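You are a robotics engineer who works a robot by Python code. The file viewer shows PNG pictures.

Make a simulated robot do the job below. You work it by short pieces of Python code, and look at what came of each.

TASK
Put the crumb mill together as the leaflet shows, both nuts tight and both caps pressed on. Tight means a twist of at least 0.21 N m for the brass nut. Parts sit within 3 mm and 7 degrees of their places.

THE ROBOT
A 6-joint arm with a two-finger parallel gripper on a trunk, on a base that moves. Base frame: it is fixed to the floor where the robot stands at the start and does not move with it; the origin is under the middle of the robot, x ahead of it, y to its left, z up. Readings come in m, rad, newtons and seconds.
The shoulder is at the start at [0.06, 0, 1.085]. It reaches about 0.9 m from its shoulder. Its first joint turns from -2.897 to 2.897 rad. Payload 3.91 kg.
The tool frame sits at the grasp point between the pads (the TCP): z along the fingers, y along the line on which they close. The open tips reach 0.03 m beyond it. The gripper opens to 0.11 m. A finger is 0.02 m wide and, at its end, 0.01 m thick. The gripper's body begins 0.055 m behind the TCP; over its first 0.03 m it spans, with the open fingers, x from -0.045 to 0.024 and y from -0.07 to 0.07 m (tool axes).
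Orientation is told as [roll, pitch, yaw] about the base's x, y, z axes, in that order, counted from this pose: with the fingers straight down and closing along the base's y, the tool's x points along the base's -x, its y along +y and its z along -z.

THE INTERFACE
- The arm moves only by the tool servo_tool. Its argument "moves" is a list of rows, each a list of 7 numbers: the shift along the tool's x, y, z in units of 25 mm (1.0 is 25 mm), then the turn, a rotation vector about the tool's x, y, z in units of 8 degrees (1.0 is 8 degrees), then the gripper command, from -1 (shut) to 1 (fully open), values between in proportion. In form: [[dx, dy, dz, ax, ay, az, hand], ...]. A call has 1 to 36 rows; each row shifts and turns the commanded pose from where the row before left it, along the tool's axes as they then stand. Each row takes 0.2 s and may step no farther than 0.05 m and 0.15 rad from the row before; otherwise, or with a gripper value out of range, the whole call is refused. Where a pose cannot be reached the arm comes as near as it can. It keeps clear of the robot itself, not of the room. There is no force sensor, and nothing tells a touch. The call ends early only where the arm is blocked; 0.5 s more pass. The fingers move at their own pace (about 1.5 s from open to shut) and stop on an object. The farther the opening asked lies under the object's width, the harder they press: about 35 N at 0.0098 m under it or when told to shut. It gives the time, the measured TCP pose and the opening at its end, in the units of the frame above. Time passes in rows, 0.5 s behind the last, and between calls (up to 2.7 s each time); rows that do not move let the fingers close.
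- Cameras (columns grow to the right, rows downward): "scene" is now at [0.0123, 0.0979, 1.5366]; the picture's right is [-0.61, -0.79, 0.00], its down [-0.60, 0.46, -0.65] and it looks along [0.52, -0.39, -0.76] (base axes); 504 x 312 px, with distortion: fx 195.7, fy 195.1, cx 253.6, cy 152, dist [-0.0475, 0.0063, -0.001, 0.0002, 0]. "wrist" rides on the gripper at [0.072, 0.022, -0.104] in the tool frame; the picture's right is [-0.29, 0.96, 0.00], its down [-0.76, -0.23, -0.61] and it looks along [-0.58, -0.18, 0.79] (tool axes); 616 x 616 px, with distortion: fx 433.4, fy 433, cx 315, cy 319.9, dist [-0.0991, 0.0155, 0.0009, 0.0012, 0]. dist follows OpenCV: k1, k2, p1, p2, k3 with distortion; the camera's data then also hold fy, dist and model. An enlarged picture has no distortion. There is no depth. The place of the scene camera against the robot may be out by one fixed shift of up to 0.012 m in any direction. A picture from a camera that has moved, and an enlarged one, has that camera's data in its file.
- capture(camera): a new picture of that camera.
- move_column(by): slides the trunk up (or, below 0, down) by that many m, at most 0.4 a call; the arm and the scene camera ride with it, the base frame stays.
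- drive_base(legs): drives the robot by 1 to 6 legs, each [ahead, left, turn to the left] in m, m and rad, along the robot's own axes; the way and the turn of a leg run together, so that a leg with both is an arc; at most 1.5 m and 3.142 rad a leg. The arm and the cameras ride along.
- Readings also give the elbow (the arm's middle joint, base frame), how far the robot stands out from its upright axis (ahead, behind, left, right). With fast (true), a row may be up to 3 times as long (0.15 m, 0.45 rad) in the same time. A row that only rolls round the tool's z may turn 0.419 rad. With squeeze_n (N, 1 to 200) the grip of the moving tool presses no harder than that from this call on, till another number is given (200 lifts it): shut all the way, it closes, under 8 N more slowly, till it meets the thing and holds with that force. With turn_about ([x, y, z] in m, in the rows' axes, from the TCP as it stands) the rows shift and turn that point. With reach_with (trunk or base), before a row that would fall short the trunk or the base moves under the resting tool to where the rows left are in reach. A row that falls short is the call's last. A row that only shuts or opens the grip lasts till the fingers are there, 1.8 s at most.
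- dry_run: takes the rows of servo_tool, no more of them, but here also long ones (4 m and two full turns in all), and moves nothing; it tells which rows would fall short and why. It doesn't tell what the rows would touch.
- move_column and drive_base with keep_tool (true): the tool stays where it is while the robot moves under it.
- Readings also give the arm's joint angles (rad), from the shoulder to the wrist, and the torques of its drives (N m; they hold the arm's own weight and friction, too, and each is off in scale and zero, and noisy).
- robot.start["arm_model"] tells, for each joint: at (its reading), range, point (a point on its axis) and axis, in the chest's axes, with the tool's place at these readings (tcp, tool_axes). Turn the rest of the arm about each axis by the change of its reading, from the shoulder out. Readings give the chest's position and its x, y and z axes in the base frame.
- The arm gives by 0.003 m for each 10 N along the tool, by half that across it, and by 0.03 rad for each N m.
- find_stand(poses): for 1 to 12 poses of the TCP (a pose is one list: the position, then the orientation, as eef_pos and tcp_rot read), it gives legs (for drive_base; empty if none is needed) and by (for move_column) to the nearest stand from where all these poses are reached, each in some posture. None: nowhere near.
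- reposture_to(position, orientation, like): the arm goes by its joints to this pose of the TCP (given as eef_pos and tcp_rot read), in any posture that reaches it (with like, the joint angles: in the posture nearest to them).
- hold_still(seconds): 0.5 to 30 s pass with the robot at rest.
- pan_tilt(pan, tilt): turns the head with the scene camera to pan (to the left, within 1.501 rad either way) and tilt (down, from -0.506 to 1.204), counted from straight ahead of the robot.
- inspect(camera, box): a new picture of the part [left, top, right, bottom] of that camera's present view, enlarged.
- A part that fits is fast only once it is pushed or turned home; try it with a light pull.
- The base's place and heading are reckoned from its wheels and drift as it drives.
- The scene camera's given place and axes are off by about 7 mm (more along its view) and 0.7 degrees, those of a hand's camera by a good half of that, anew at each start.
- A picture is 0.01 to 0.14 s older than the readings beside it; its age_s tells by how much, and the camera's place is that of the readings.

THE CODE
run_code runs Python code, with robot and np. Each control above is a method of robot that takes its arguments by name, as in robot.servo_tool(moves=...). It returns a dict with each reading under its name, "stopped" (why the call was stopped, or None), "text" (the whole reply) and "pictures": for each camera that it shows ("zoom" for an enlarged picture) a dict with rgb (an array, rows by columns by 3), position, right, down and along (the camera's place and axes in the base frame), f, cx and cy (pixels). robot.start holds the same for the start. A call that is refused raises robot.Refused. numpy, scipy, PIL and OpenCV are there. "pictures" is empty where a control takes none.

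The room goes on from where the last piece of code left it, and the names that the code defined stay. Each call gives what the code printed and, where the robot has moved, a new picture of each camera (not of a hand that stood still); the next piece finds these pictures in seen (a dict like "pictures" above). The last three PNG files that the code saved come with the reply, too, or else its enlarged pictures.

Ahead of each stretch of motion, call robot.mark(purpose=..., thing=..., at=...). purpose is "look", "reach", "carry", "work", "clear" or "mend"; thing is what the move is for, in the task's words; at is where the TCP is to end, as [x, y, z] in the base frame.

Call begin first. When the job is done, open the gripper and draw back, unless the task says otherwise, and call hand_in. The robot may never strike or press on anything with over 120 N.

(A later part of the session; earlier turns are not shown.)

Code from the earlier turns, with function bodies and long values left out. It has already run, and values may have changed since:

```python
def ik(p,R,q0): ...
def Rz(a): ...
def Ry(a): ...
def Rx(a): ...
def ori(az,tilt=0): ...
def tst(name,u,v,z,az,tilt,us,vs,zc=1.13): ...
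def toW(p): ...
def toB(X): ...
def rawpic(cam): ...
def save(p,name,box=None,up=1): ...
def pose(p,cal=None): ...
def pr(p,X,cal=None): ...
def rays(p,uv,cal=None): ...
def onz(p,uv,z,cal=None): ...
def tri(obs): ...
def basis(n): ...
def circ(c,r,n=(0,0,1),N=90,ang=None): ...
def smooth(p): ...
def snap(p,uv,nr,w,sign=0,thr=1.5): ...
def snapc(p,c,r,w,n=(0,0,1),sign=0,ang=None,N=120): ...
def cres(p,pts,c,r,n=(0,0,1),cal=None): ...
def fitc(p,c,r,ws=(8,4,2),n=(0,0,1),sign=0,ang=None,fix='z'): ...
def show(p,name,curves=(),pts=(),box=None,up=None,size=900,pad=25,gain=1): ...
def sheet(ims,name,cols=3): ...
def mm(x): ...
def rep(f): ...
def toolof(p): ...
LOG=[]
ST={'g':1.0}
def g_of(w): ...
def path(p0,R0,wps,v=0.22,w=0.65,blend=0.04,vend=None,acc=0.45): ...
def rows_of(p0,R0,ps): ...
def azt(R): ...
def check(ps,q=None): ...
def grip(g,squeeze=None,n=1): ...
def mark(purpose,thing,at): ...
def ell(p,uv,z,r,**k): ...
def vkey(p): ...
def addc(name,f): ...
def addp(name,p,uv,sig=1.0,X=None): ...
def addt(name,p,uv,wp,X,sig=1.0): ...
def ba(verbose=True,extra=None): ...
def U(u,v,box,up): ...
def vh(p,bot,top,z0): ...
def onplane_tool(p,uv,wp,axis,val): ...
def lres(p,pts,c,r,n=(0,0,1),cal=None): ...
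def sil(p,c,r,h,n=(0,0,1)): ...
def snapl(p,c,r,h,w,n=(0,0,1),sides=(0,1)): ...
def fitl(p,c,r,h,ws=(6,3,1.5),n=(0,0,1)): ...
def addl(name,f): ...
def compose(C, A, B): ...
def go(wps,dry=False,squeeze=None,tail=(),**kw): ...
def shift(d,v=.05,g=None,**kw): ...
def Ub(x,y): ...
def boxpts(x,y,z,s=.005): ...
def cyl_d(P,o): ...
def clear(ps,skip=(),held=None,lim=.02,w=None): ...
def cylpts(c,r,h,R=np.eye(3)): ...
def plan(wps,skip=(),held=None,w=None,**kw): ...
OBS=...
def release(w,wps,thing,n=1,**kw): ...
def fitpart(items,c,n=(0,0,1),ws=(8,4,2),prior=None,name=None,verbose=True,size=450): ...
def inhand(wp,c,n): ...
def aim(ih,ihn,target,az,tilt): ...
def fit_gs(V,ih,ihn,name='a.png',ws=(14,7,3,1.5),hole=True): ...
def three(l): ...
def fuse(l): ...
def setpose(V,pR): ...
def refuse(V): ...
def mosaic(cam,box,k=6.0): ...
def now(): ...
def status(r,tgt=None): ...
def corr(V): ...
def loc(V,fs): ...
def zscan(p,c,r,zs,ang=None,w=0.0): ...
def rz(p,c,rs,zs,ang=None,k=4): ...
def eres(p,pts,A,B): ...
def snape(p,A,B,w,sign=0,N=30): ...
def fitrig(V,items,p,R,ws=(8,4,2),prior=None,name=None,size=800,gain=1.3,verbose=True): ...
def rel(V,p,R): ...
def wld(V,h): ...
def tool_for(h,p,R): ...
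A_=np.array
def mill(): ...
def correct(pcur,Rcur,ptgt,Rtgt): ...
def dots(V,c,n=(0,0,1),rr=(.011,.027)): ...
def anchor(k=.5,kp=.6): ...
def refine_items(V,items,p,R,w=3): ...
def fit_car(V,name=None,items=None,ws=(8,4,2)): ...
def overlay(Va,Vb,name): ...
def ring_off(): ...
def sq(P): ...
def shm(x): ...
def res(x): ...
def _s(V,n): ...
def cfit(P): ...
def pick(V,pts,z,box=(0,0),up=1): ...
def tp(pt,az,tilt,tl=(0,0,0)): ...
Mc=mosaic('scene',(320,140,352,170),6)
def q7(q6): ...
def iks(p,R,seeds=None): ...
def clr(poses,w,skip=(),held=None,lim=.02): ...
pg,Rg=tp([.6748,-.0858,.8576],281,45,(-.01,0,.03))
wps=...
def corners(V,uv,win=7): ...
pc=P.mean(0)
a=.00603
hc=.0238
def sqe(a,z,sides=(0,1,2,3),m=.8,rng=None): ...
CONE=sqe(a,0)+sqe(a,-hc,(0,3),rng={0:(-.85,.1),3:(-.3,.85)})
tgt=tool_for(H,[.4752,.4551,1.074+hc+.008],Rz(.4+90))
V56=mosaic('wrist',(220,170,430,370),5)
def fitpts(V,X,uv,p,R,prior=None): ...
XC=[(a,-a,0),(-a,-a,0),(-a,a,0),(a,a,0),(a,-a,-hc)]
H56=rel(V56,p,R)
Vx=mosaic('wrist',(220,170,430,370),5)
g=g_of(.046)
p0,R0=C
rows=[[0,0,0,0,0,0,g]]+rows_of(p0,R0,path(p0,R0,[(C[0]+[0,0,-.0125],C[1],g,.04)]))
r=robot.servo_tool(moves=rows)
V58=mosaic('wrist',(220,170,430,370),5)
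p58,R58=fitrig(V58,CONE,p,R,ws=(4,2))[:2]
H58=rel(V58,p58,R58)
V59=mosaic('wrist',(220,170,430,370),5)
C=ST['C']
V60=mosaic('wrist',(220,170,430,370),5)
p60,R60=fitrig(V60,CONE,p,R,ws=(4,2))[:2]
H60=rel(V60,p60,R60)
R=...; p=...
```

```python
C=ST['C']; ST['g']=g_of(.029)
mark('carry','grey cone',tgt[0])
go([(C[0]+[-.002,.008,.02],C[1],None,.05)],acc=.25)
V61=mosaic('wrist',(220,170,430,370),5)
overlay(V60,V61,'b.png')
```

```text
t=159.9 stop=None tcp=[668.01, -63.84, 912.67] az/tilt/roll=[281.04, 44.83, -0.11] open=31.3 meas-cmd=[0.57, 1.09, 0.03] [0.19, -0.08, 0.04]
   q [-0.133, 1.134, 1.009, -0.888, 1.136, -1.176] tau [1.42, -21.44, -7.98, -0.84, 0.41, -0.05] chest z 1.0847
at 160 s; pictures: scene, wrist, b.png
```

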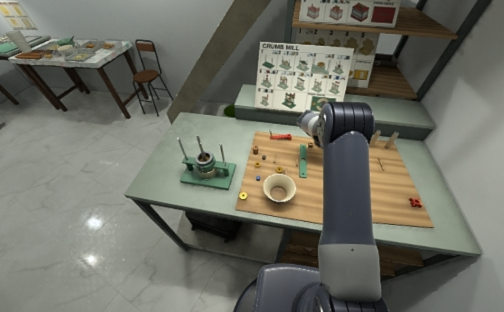

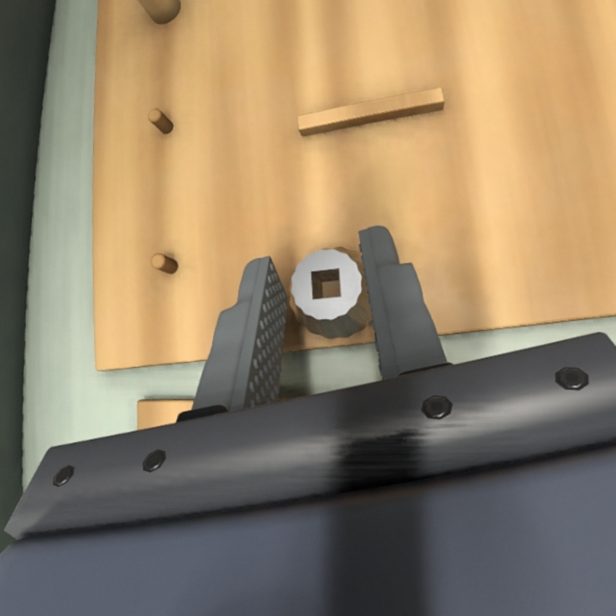

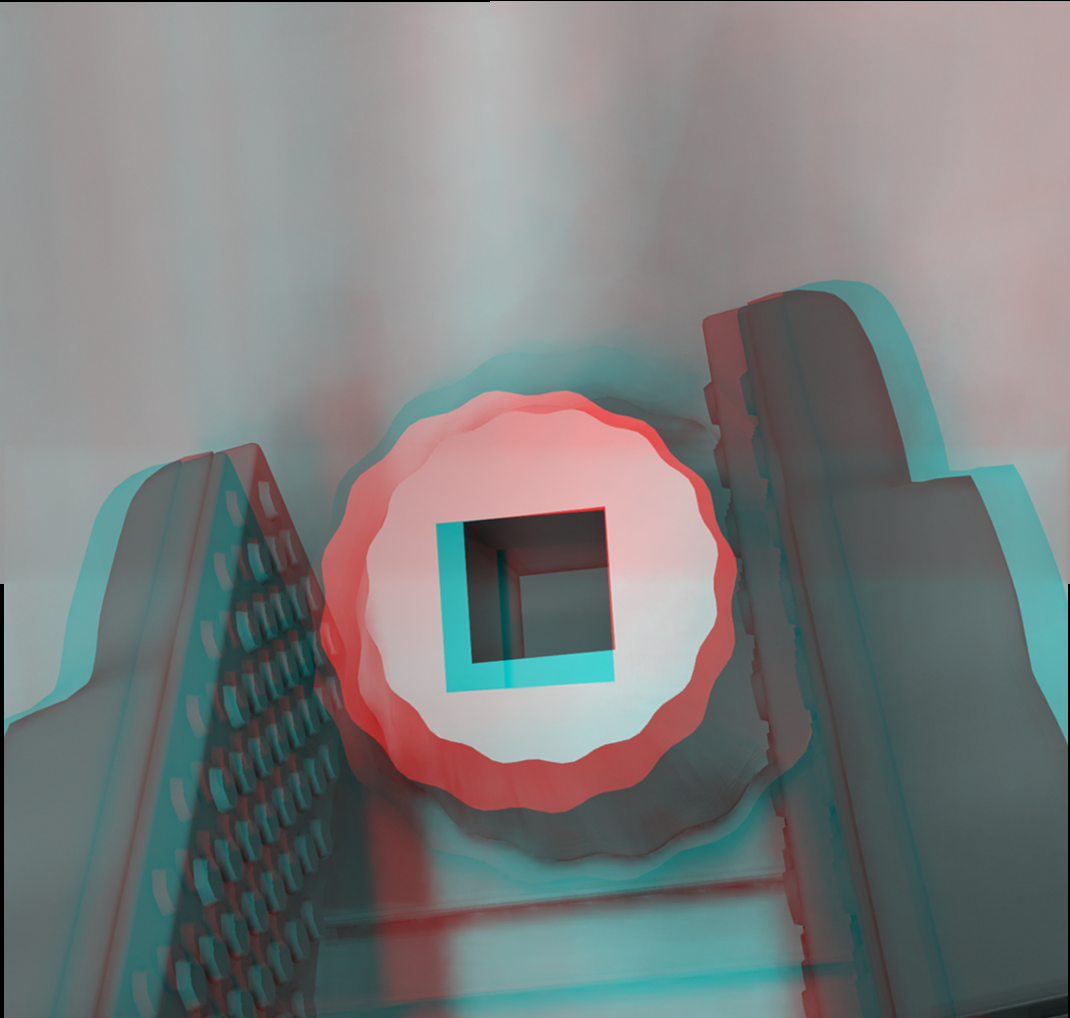

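```python
p,R=fitpts(V61,XC,[(463,521),(605,508),(613,650),(472,663),(519,575)],p58,Rz(1.5))
p61,R61=fitrig(V61,CONE,p,R,ws=(4,2))[:2]
Pq=A_([onz(V61,pr(V61,p61+R61@A_(x)),.8688) for x in XC[:4]]); print(sq(Pq))
pc=Pq.mean(0); yc=sq(Pq)[2]
azc=yc+281.25
pg,Rg=tp(pc+[0,0,-.009],azc,0,(0,-.0003,.03))
print(mm(pg),azc)
anchor(kp=.5)
g0=ST['g']; ST['g']=g_of(.046)
wps=[(pg+[0,.002,.024],ori(azc,12),g_of(.046)),(pg+[0,0,.012],Rg,g_of(.046),.05)]
plan(wps,blend=.01)
ST['g']=g0
for azm in (281.65,):
    b=tp([.4752,.4551,.992],azm,0,(0,0,.03)); b2=tp([.4752,.4551,1.10],azm,0,(0,0,.03)); clr([b2,b],.05,lim=.03); print(iks(*b),iks(*b2))
```

```text
pts [674.84, -82.44, 868.34] yaw 1.93 lean [-0.09 -0.01] rms 0.50
rig [674.68, -82.32, 869.16] yaw 2.44 lean [ 0.06 -0.18] [(30, 1.0, -0.1), (30, 1.0, 0.1), (30, 1.0, -0.1), (30, 1.0, 0.1), (30, 1.0, 0.0), (30, 1.0, -0.0)]
Traceback (most recent call last):
  File "code124", line 4, in <module>
    Pq=A_([onz(V61,pr(V61,p61+R61@A_(x)),.8688) for x in XC[:4]]); print(sq(Pq))
                                                                         ~~^^^^
  File "code94", line 2, in sq
    P=A_(P); c=P.mean(0); e=np.roll(P,-1,0)-P; z=(e[:,0]+1j*e[:,1]); return mm(c),(np.abs(z)*1000).round(2),(np.degrees(np.angle((z**4).sum()))/4).round(2)
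                                                            ~^^^^^
IndexError: index 1 is out of bounds for axis 1 with size 1
at 160 s; pictures: none, as the robot has not moved
```

```python
pc=A_([.67474,-.08239,.8688]); yc=2.4
azc=yc+281.25
pg,Rg=tp(pc+[0,0,-.009],azc,0,(0,-.0003,.03))
print(mm(pg),azc,mm(ST['C'][0]))
anchor(kp=.5)
OBS['cone']=(.67474,-.08239,.0185,0,.869)
g0=ST['g']; ST['g']=g_of(.046)
wps=[(pg+[0,.002,.021],ori(azc,8),g_of(.048)),(pg+[0,0,.008],Rg,g_of(.048),.05)]
plan(wps,blend=.01)
ST['g']=g0
for azm in (281.65,):
    b=tp([.4752,.4551,.992],azm,0,(0,0,.03)); b2=tp([.4752,.4551,1.10],azm,0,(0,0,.03)); clr([b2,b],.05,lim=.03); print(iks(*b),iks(*b2))
```

```text
[674.45, -82.46, 889.8] 283.65 [667.45, -64.92, 912.64]
12 rows
[[-0.12  1.13  1.01 -0.86  1.12 -1.2   0.    0.03]
 [-0.1   1.11  1.01 -0.77  1.09 -1.28  0.    0.09]
 [-0.06  1.09  0.99 -0.63  1.06 -1.41  0.    0.14]
 [-0.01  1.09  0.97 -0.48  1.05 -1.54  0.    0.15]
 [ 0.03  1.09  0.93 -0.33  1.07 -1.68  0.    0.15]
 [ 0.07  1.1   0.9  -0.21  1.1  -1.79  0.    0.12]
 [ 0.09  1.11  0.88 -0.15  1.12 -1.84  0.    0.06]
 [ 0.1   1.11  0.86 -0.11  1.13 -1.86  0.    0.03]
 [ 0.11  1.12  0.85 -0.08  1.14 -1.88  0.    0.03]
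 [ 0.12  1.13  0.84 -0.05  1.15 -1.91  0.    0.03]
 [ 0.13  1.14  0.83 -0.02  1.16 -1.93  0.    0.03]
 [ 0.14  1.15  0.82  0.    1.17 -1.94  0.    0.02]] max err/step 0.0 0.15
every row is in reach
clearance mm: {'cone/finger': (5.2, 0.92)}
clearance mm: {'shaft/body': (3.0, 0.9), 'shaft/back': (14.3, 0.9), 'shaft/finger': (18.6, 0.3)}
[array([-0.83,  0.99,  0.75, -0.  ,  1.41, -0.94])] [array([-0.83,  0.94,  0.5 , -0.  ,  1.69, -0.94])]
at 160 s; pictures: scene, wrist
```

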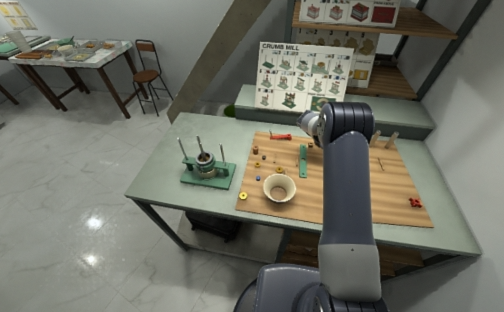

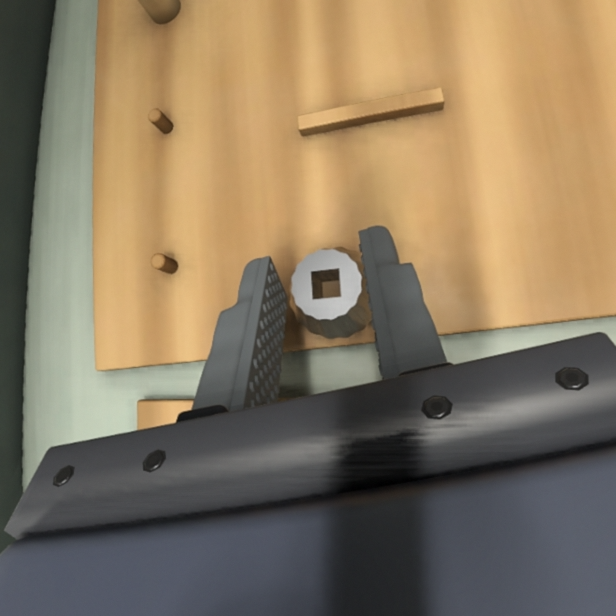

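```python
mark('mend','grey cone',pg)
ST['g']=g_of(.046)
go([(pg+[0,.002,.021],ori(azc,8),g_of(.048)),(pg+[0,0,.008],Rg,g_of(.048),.05)],blend=.01,squeeze=200)
V62=mosaic('wrist',(220,140,430,340),5)
out=fitrig(V62,sqe(a,0),pc,Rz(yc),ws=(20,10,4,2),prior=[.01,.01,.0002,.002,.002,.1],name='b.png'); print(mm(rel(V62,*out[:2])[0]))
save(V62,'a.png')
```

```text
t=163.2 stop=None tcp=[676.02, -81.71, 896.94] az/tilt/roll=[283.88, -0.06, -0.23] open=47.7 meas-cmd=[1.57, 0.75, -0.86] [0.11, -0.21, 0.23]
   q [0.133, 1.152, 0.815, 0.003, 1.169, -1.948] tau [0.28, -22.66, -9.15, -0.07, 0.01, 0.02] chest z 1.0847
rig [674.2, -80.82, 868.58] yaw 2.55 lean [ 0.01 -0.  ] [(29, 1.0, 0.2), (3, 0.67, 0.0), (29, 1.0, 0.2), (15, 0.67, -0.1)]
[-1.27, 1.67, 28.36]
at 163 s; pictures: scene, wrist, b.png, a.png
```

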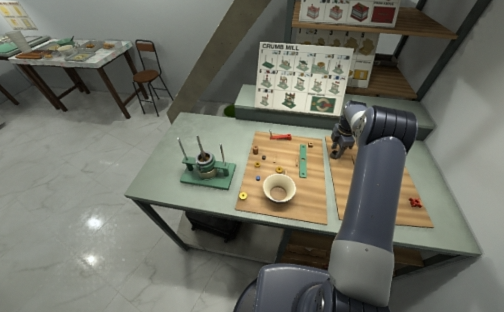

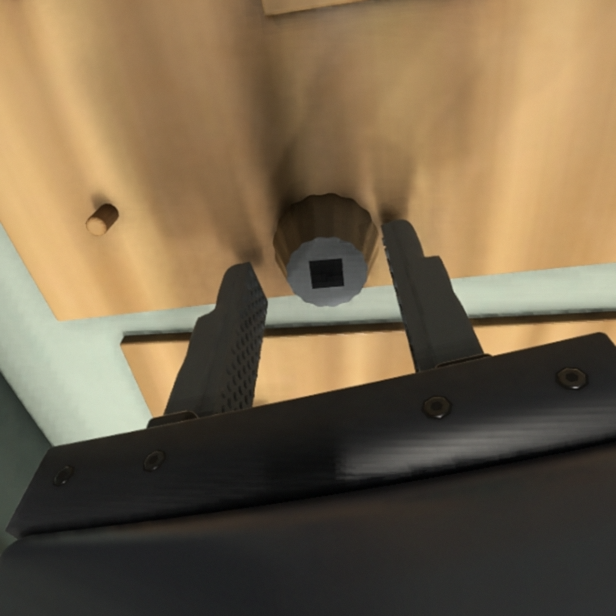

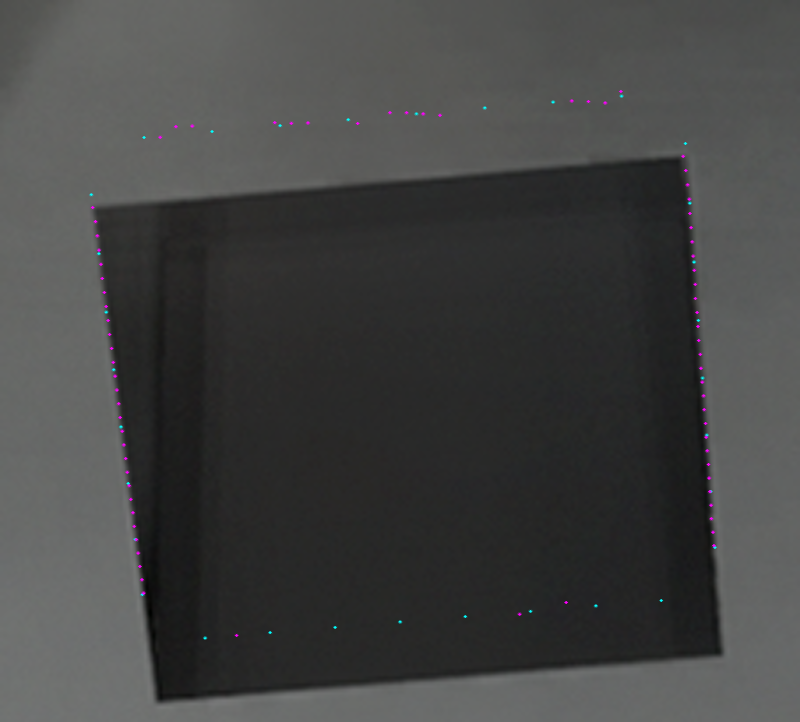

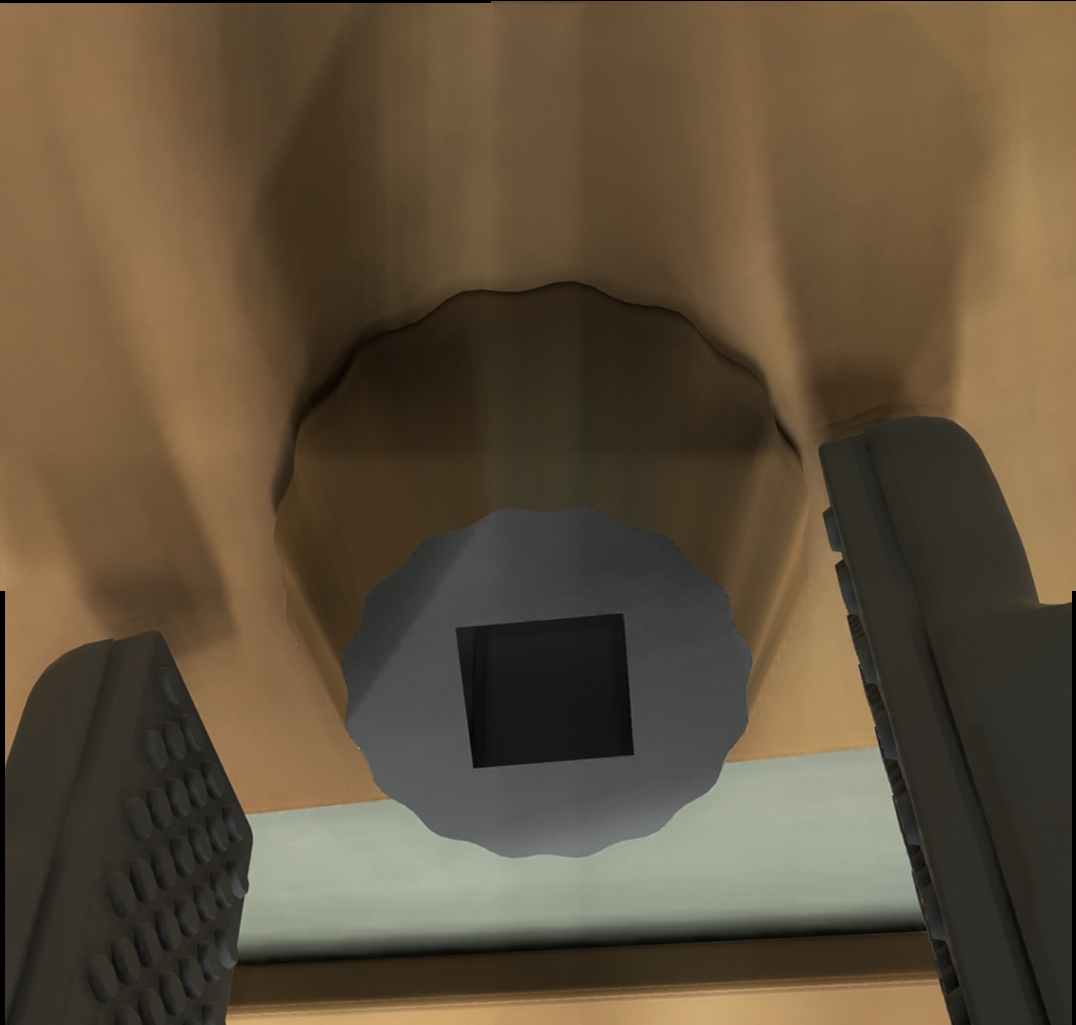

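```python
uv62=corners(V62,[(456,628),(623,613),(634,754),(473,768)],5)
uv61=corners(V61,[(463,521),(605,508),(613,650),(472,663)],5)
for z in (.866,.8688,.872):
    print(sq([onz(V62,u,z) for u in uv62]),sq([onz(V61,u,z) for u in uv61]))
print([ (mm(t[0]),t[1]) for t in (tri([(V62,u),(V61,w)]) for u,w in zip(uv62,uv61))])
M62=mosaic('scene',(320,135,356,170),6)
Pq=A_([onz(V62,u,.8688) for u in uv62])
show(M62,'a.png',curves=[circ(Pq.mean(0),.0149),circ(Pq.mean(0)-[0,0,.0238],.0215)],size=900,pad=60)
show(V62,'b.png',curves=[circ(Pq.mean(0),.0149),circ(Pq.mean(0)-[0,0,.0238],.0215)],size=900,pad=60)
print(V62.get('fused'),mm(toolof(V62)[0]),mm(LOG[-1][1]),mm(toolof(V61)[0]),mm(LOG[-2][1]))
```

```text
([674.17, -77.73, 866.0], array([12.23, 12.28, 12.28, 12.31]), np.float64(2.67)) ([675.27, -82.95, 866.0], array([12.29, 12.26, 12.31, 12.28]), np.float64(2.51))
([674.14, -79.44, 868.8], array([11.98, 12.04, 12.03, 12.06]), np.float64(2.67)) ([674.75, -82.39, 868.8], array([12.1 , 12.07, 12.11, 12.09]), np.float64(2.51))
([674.1, -81.41, 872.0], array([11.7 , 11.75, 11.75, 11.78]), np.float64(2.67)) ([674.15, -81.76, 872.0], array([11.88, 11.85, 11.89, 11.87]), np.float64(2.51))
[([680.21, -87.31, 872.52], [np.float64(0.02), np.float64(0.02)]), ([668.48, -87.81, 872.44], [np.float64(0.07), np.float64(0.07)]), ([667.93, -76.03, 872.32], [np.float64(0.04), np.float64(0.04)]), ([679.7, -75.51, 872.41], [np.float64(0.03), np.float64(0.03)])]
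True [676.02, -81.71, 896.94] [675.36, -82.51, 897.9] [668.01, -63.84, 912.67] [668.08, -63.88, 913.19]
at 163 s; pictures: a.png, b.png
```

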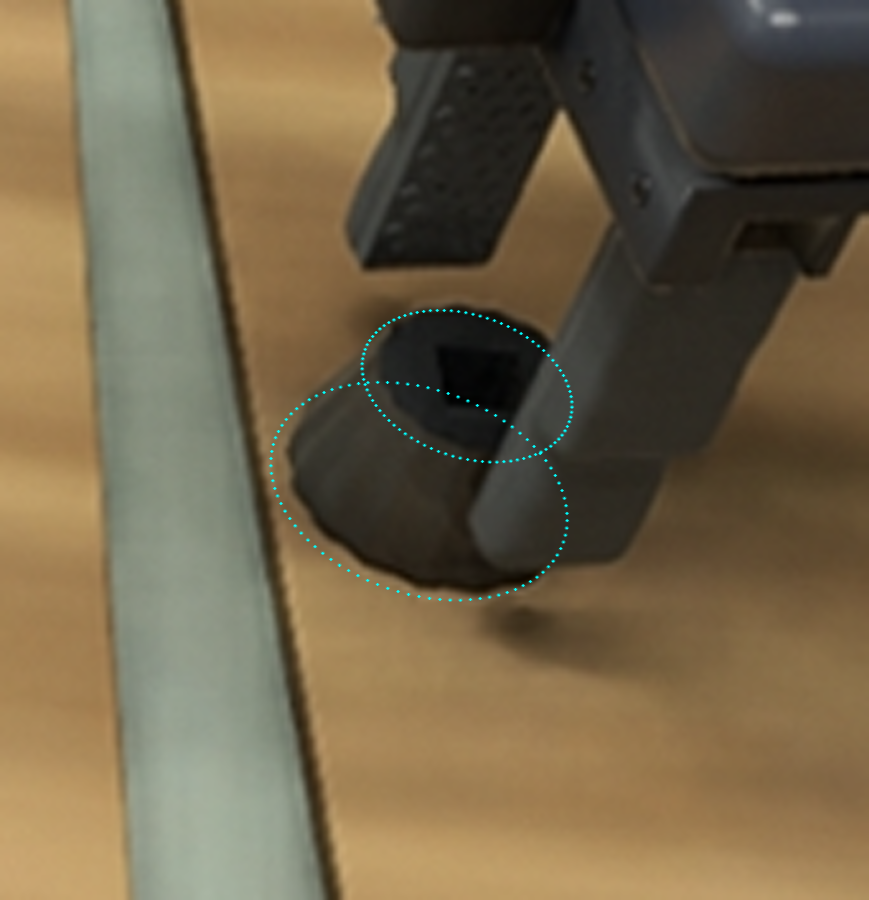

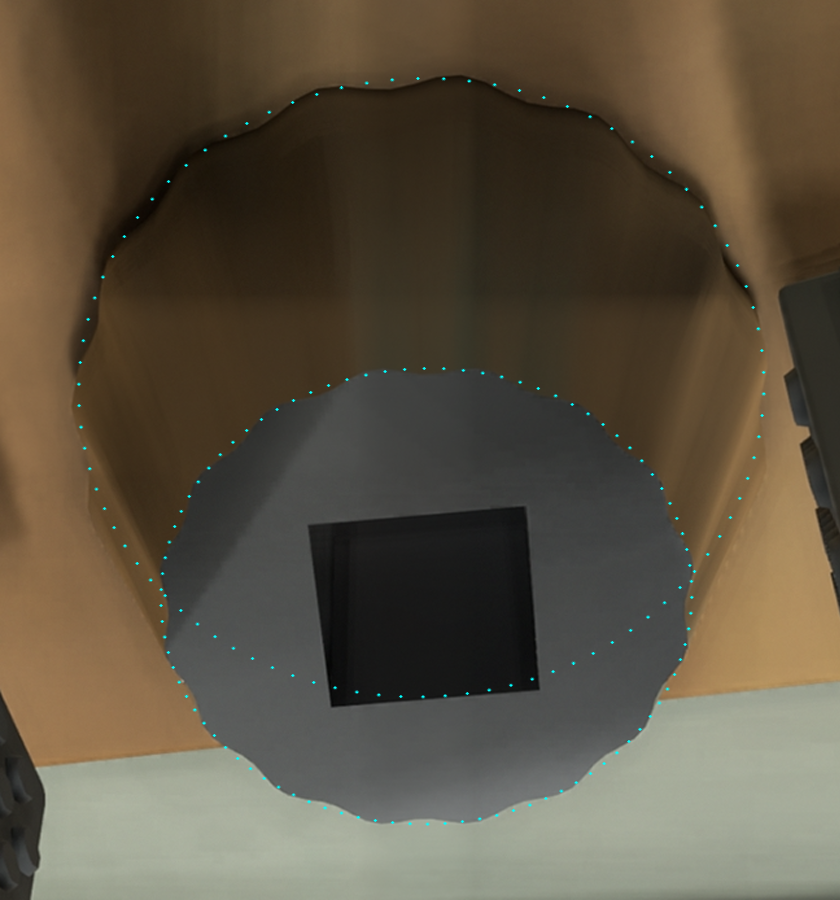

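```python
c62=Pq.mean(0)
def boost(V,g=2.0):
    W_=dict(V); W_['rgb']=np.clip((V['rgb']/255.)**.6*255,0,255).astype(np.uint8); return W_
V62z=mosaic('wrist',(265,185,390,315),6)
cs=[circ(c62-[0,0,.0238-h],r,N=200) for h,r in ((0,.0215),(.005,.0215))]
show(boost(V62z),'a.png',curves=cs,size=1300,pad=40)
save(boost(V62z),'b.png',up=1.8)
save(boost(Mc),'c.png',box=(50,50,140,135),up=10)
```

```text
at 163 s; pictures: a.png, b.png, c.png
```

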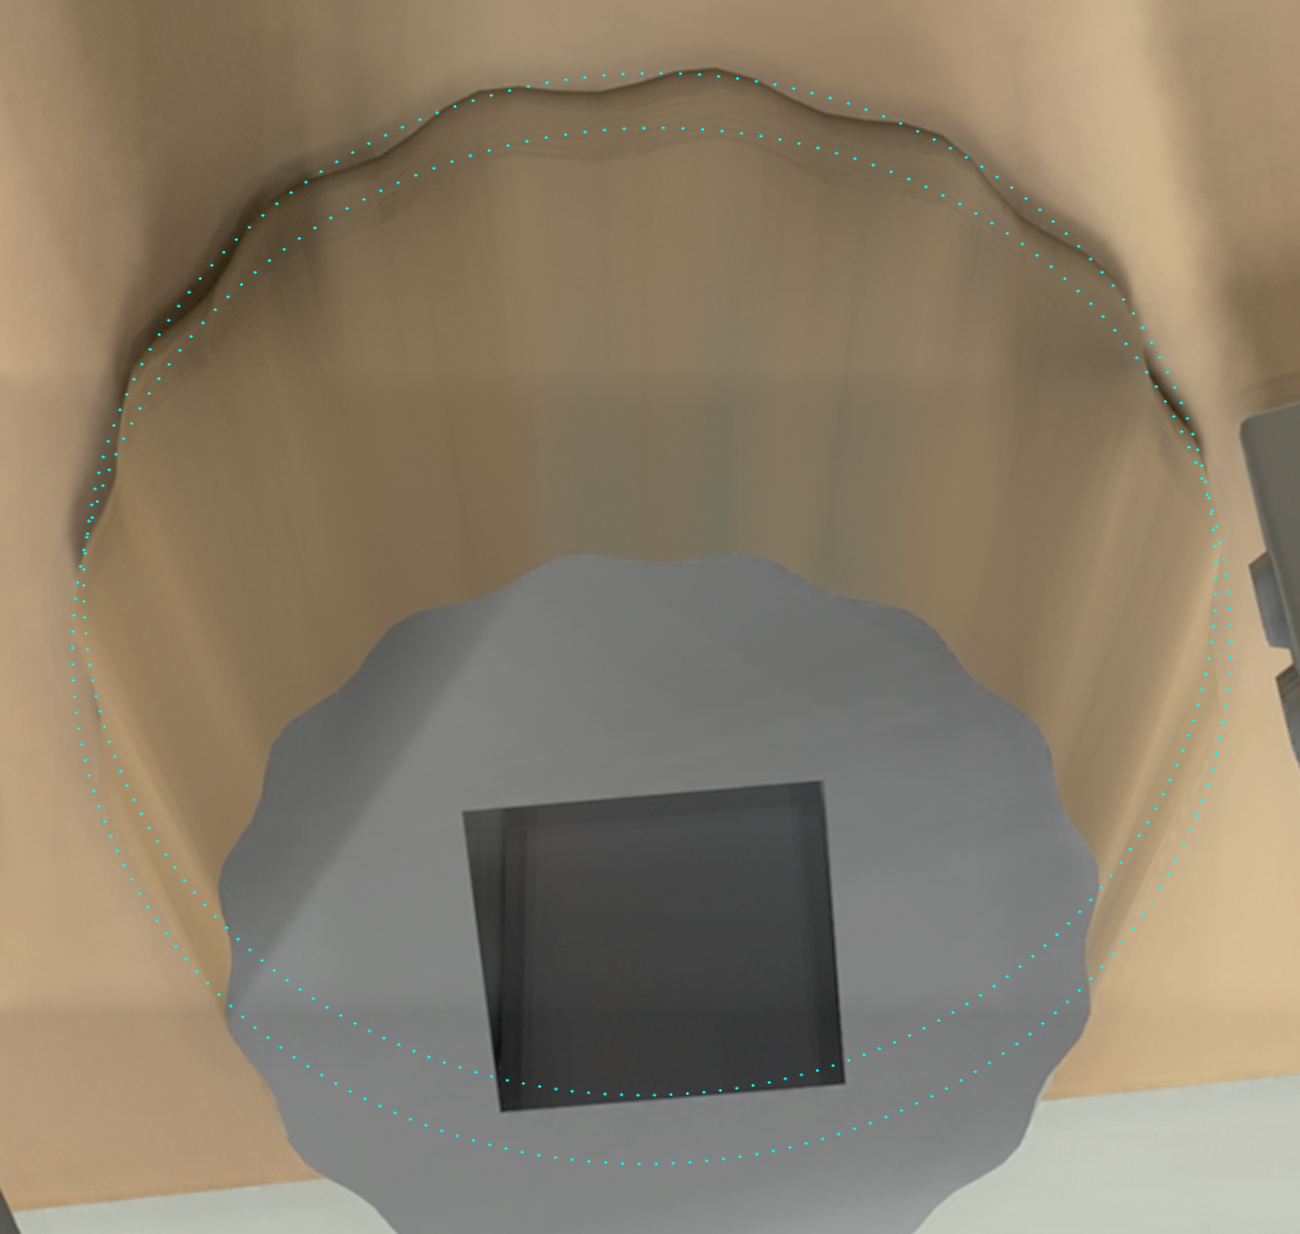

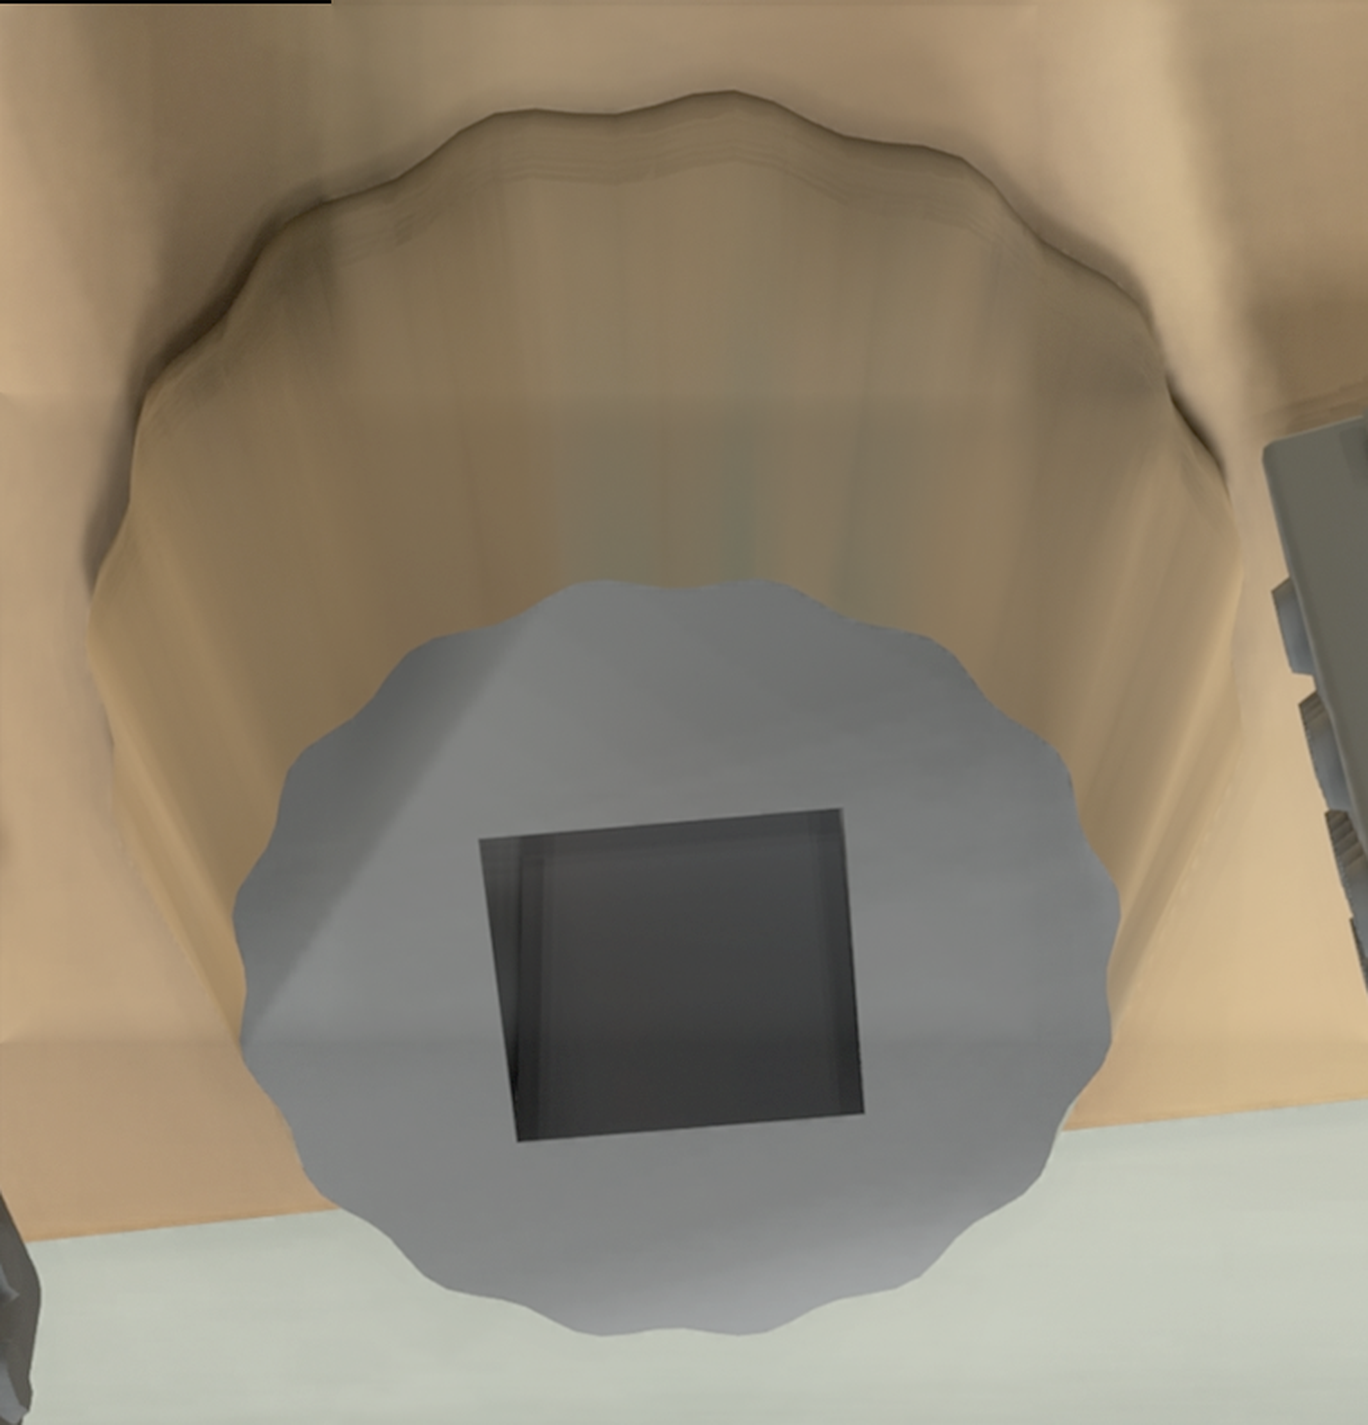

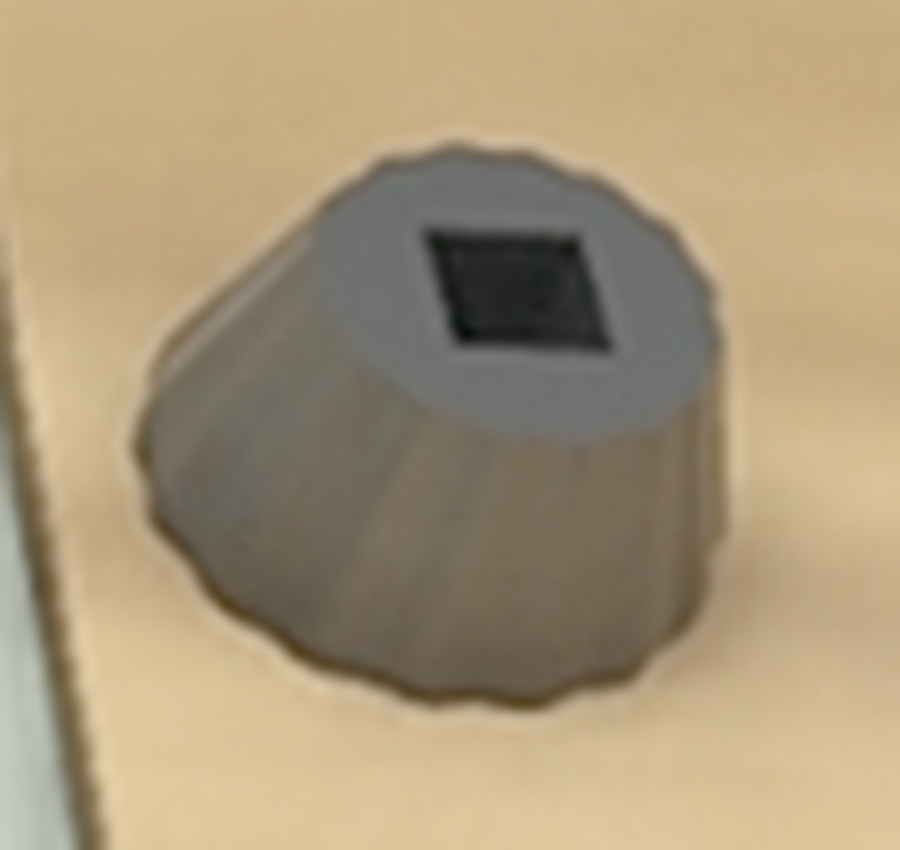

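```python
tpos,tR=toolof(V62)
d=c62-tR@A_([0,-.0003,.020])-tpos; print(mm(d))
C=ST['C']
go([(C[0]+d*[1,1,.5],C[1],g_of(.046),.04),(C[0]+d,C[1],g_of(.044),.04)],blend=.002,tail=[g_of(.033)])
V63=mosaic('wrist',(220,150,430,350),5)
save(V63,'a.png')
```

```text
[-2.25, 2.16, -8.14]
t=164.4 stop=None tcp=[673.8, -78.99, 888.77] az/tilt/roll=[283.89, -0.07, -0.1] open=36.2 meas-cmd=[1.6, 1.31, -0.89] [0.09, -0.08, 0.24]
   q [0.129, 1.159, 0.829, 0.002, 1.152, -1.944] tau [0.56, -22.57, -8.36, 0.03, -0.06, -0.01] chest z 1.0847
at 164 s; pictures: scene, wrist, a.png
```

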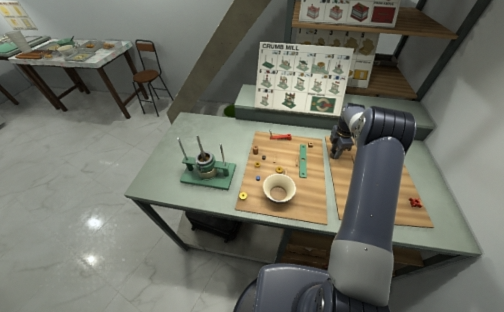

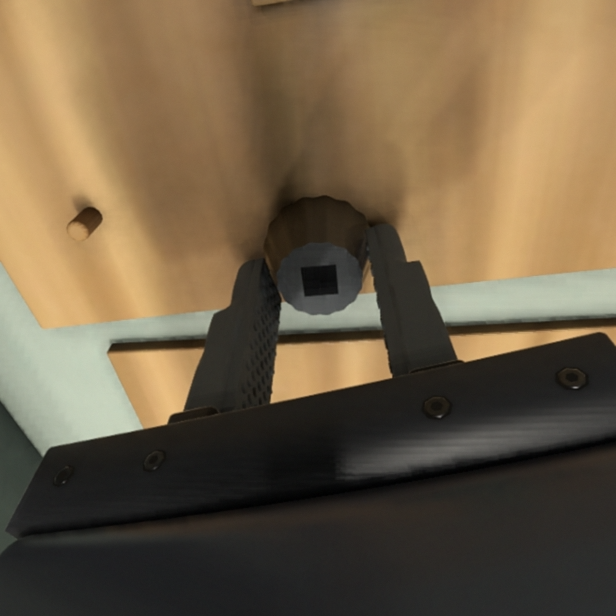

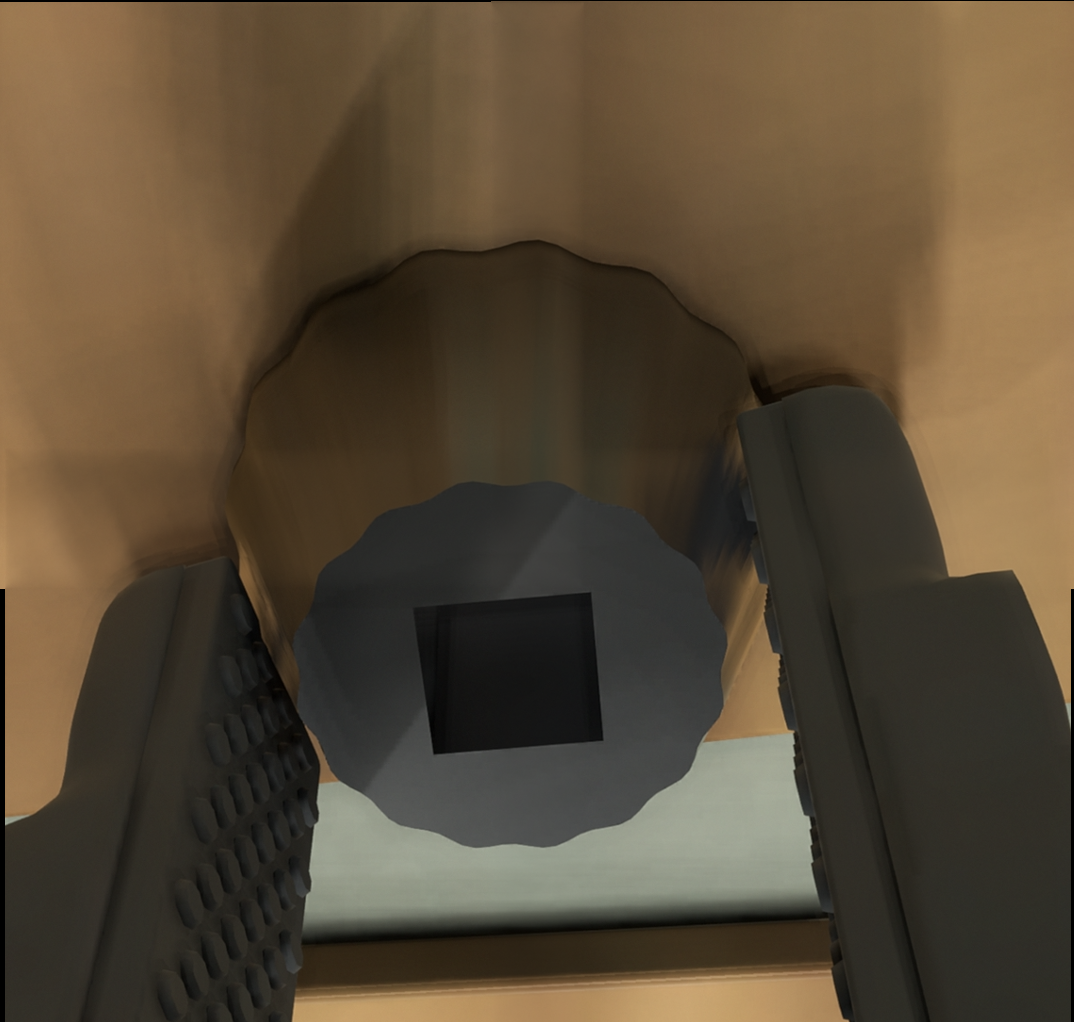

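```python
C=ST['C']
mark('carry','grey cone',[.4752,.4551,1.022])
go([(C[0]+[0,0,.012],C[1],None,.04)],acc=.3)
V64=mosaic('wrist',(220,150,430,350),5)
overlay(V63,V64,'b.png')
```

```text
t=165.3 stop=None tcp=[673.5, -80.18, 901.23] az/tilt/roll=[283.89, -0.1, -0.06] open=34.9 meas-cmd=[1.3, 0.13, -0.43] [0.11, -0.04, 0.24]
   q [0.131, 1.138, 0.829, 0.002, 1.173, -1.946] tau [0.95, -24.22, -8.5, 0.0, -0.08, 0.02] chest z 1.0847
at 165 s; pictures: scene, wrist, b.png
```

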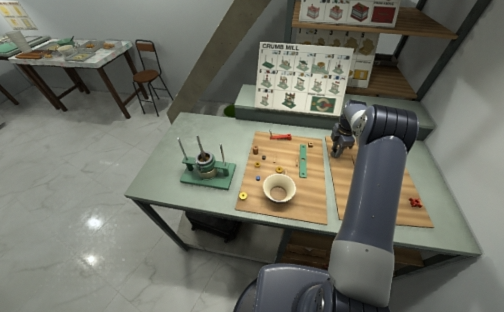

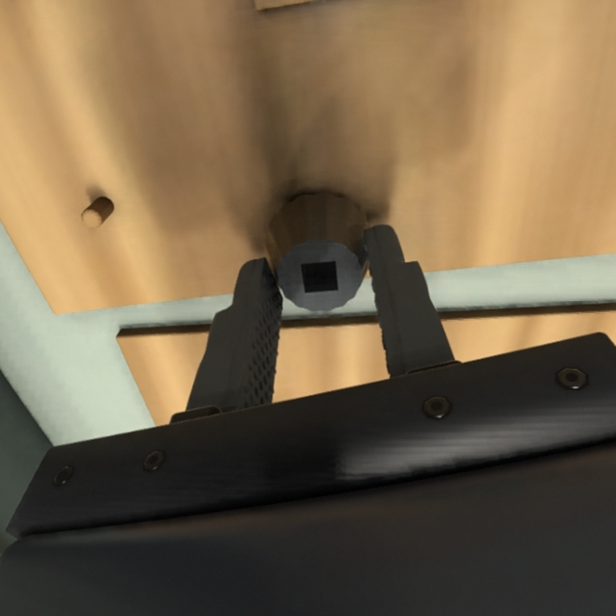

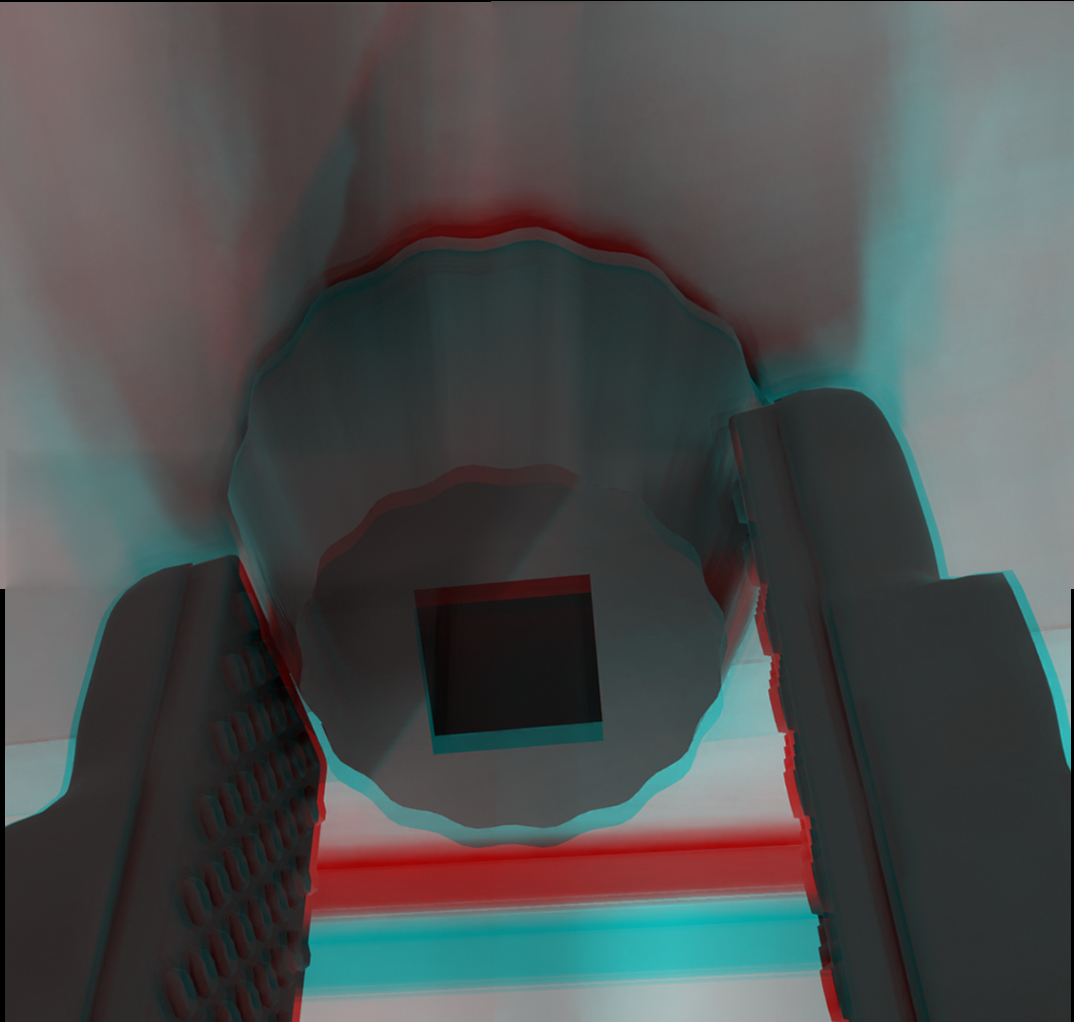

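```python
C=ST['C']
go([(C[0]+[-.018,.045,.018],C[1],None,.07)],acc=.3)
V65=mosaic('wrist',(220,150,430,350),5)
overlay(V64,V65,'b.png')
```

```text
t=166.7 stop=None tcp=[654.06, -33.68, 918.43] az/tilt/roll=[283.85, -0.03, -0.05] open=34.9 meas-cmd=[-0.14, 1.62, -1.23] [0.04, -0.04, 0.2]
   q [0.058, 1.049, 0.956, 0.002, 1.136, -1.871] tau [1.05, -22.94, -9.55, 0.02, 0.06, 0.0] chest z 1.0847
at 167 s; pictures: scene, wrist, b.png
```

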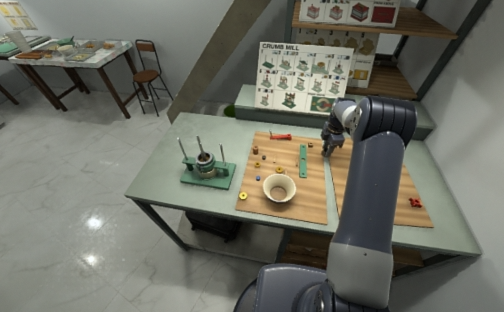

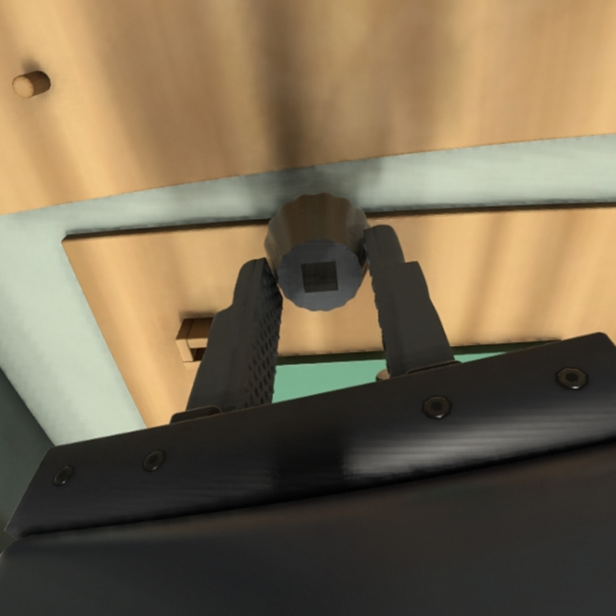

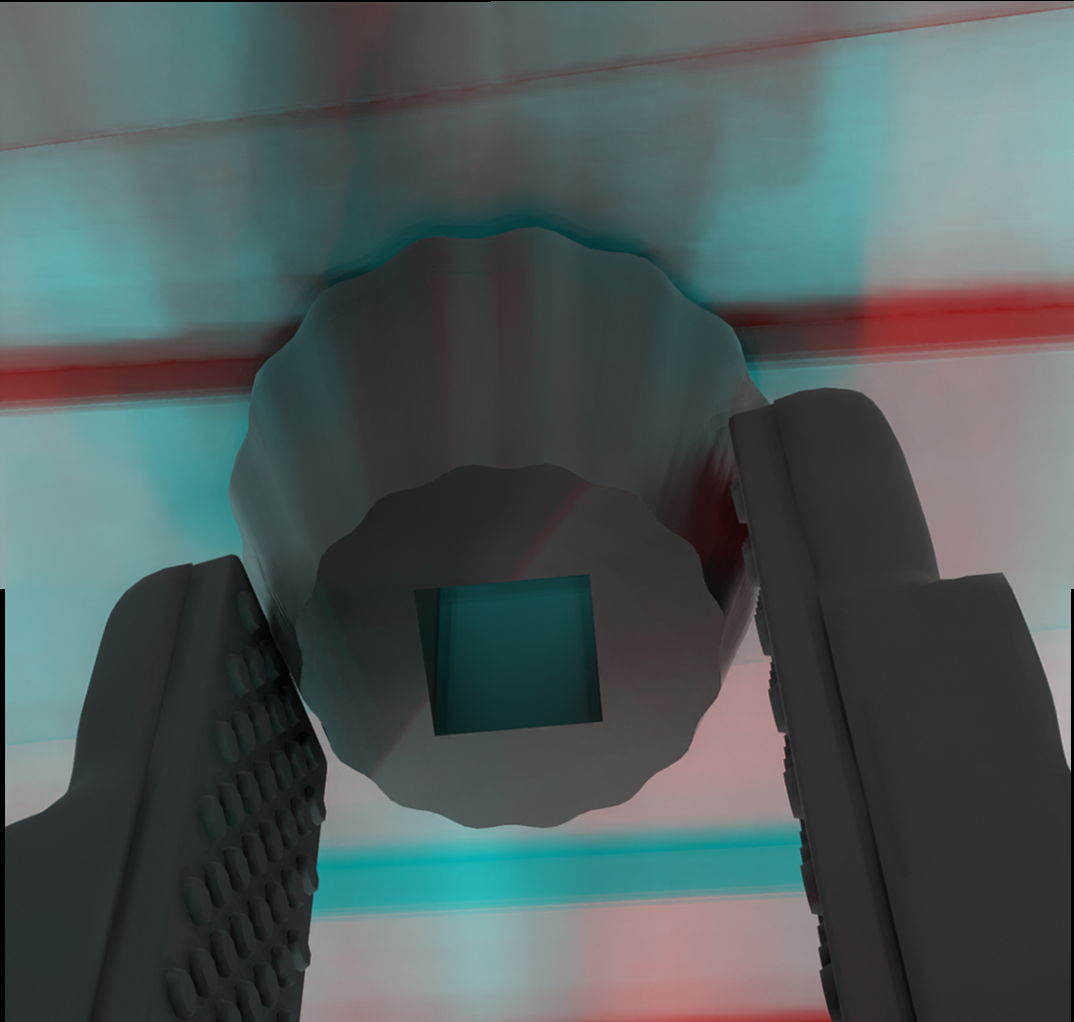

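```python
uv63=corners(V63,[(414,607),(591,592),(603,741),(433,755)],5)
P63=A_([onz(V63,u,.8688) for u in uv63]); print(sq(P63))
c63=P63.mean(0); y63=sq(P63)[2]
a=np.mean(sq(P63)[1])/2000
CT=sqe(a,0)+[('c',A_([0,0,-hc]),.0213,0,np.linspace(225,330,40))]
p63,R63=fitrig(V63,CT,c63,Rz(y63),ws=(8,4,3),name='a.png')[:2]
uv65=corners(V65,[(414,589),(589,574),(602,721),(435,736)],5)
X4=[(a,-a,0),(-a,-a,0),(-a,a,0),(a,a,0)]
p,R=fitpts(V65,X4,uv65,*wld(V65,rel(V63,c63,Rz(y63))),prior=[.01]*3+[.01,.01,.1])
p65,R65=fitrig(V65,CT,p,R,ws=(6,4,3),name='b.png')[:2]
H=rel(V65,p,R); print(mm(H[0]),mm(rel(V63,c63,Rz(y63))[0]))
tgt=tool_for(H,[.4752,.4551,1.074+hc+.008],Rz(.4)); print(mm(tgt[0]),azt(tgt[1]))
```

```text
([674.34, -78.98, 868.8], array([12.08, 12.14, 12.1 , 12.11]), np.float64(2.55))
rig [674.35, -79.03, 868.86] yaw 2.45 lean [-0.38 -0.04] [(30, 1.0, 0.0), (30, 1.0, -0.0), (30, 1.0, 0.0), (30, 1.0, -0.0), (24, 0.25, 1.2)]
pts [654.55, -33.89, 896.37] yaw 2.71 lean [-0.03 -0.07] rms 0.10
rig [654.55, -33.88, 896.35] yaw 2.67 lean [-0.31 -0.1 ] [(30, 1.0, -0.0), (30, 1.0, 0.0), (30, 1.0, -0.0), (30, 1.0, 0.0), (22, 0.18, -0.1)]
[0.33, -0.41, 22.06] [0.14, -0.49, 19.97]
[474.73, 455.35, 1127.85] (np.float64(281.54), np.float64(0.03), np.float64(-0.0))
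at 167 s; pictures: a.png, b.png
```

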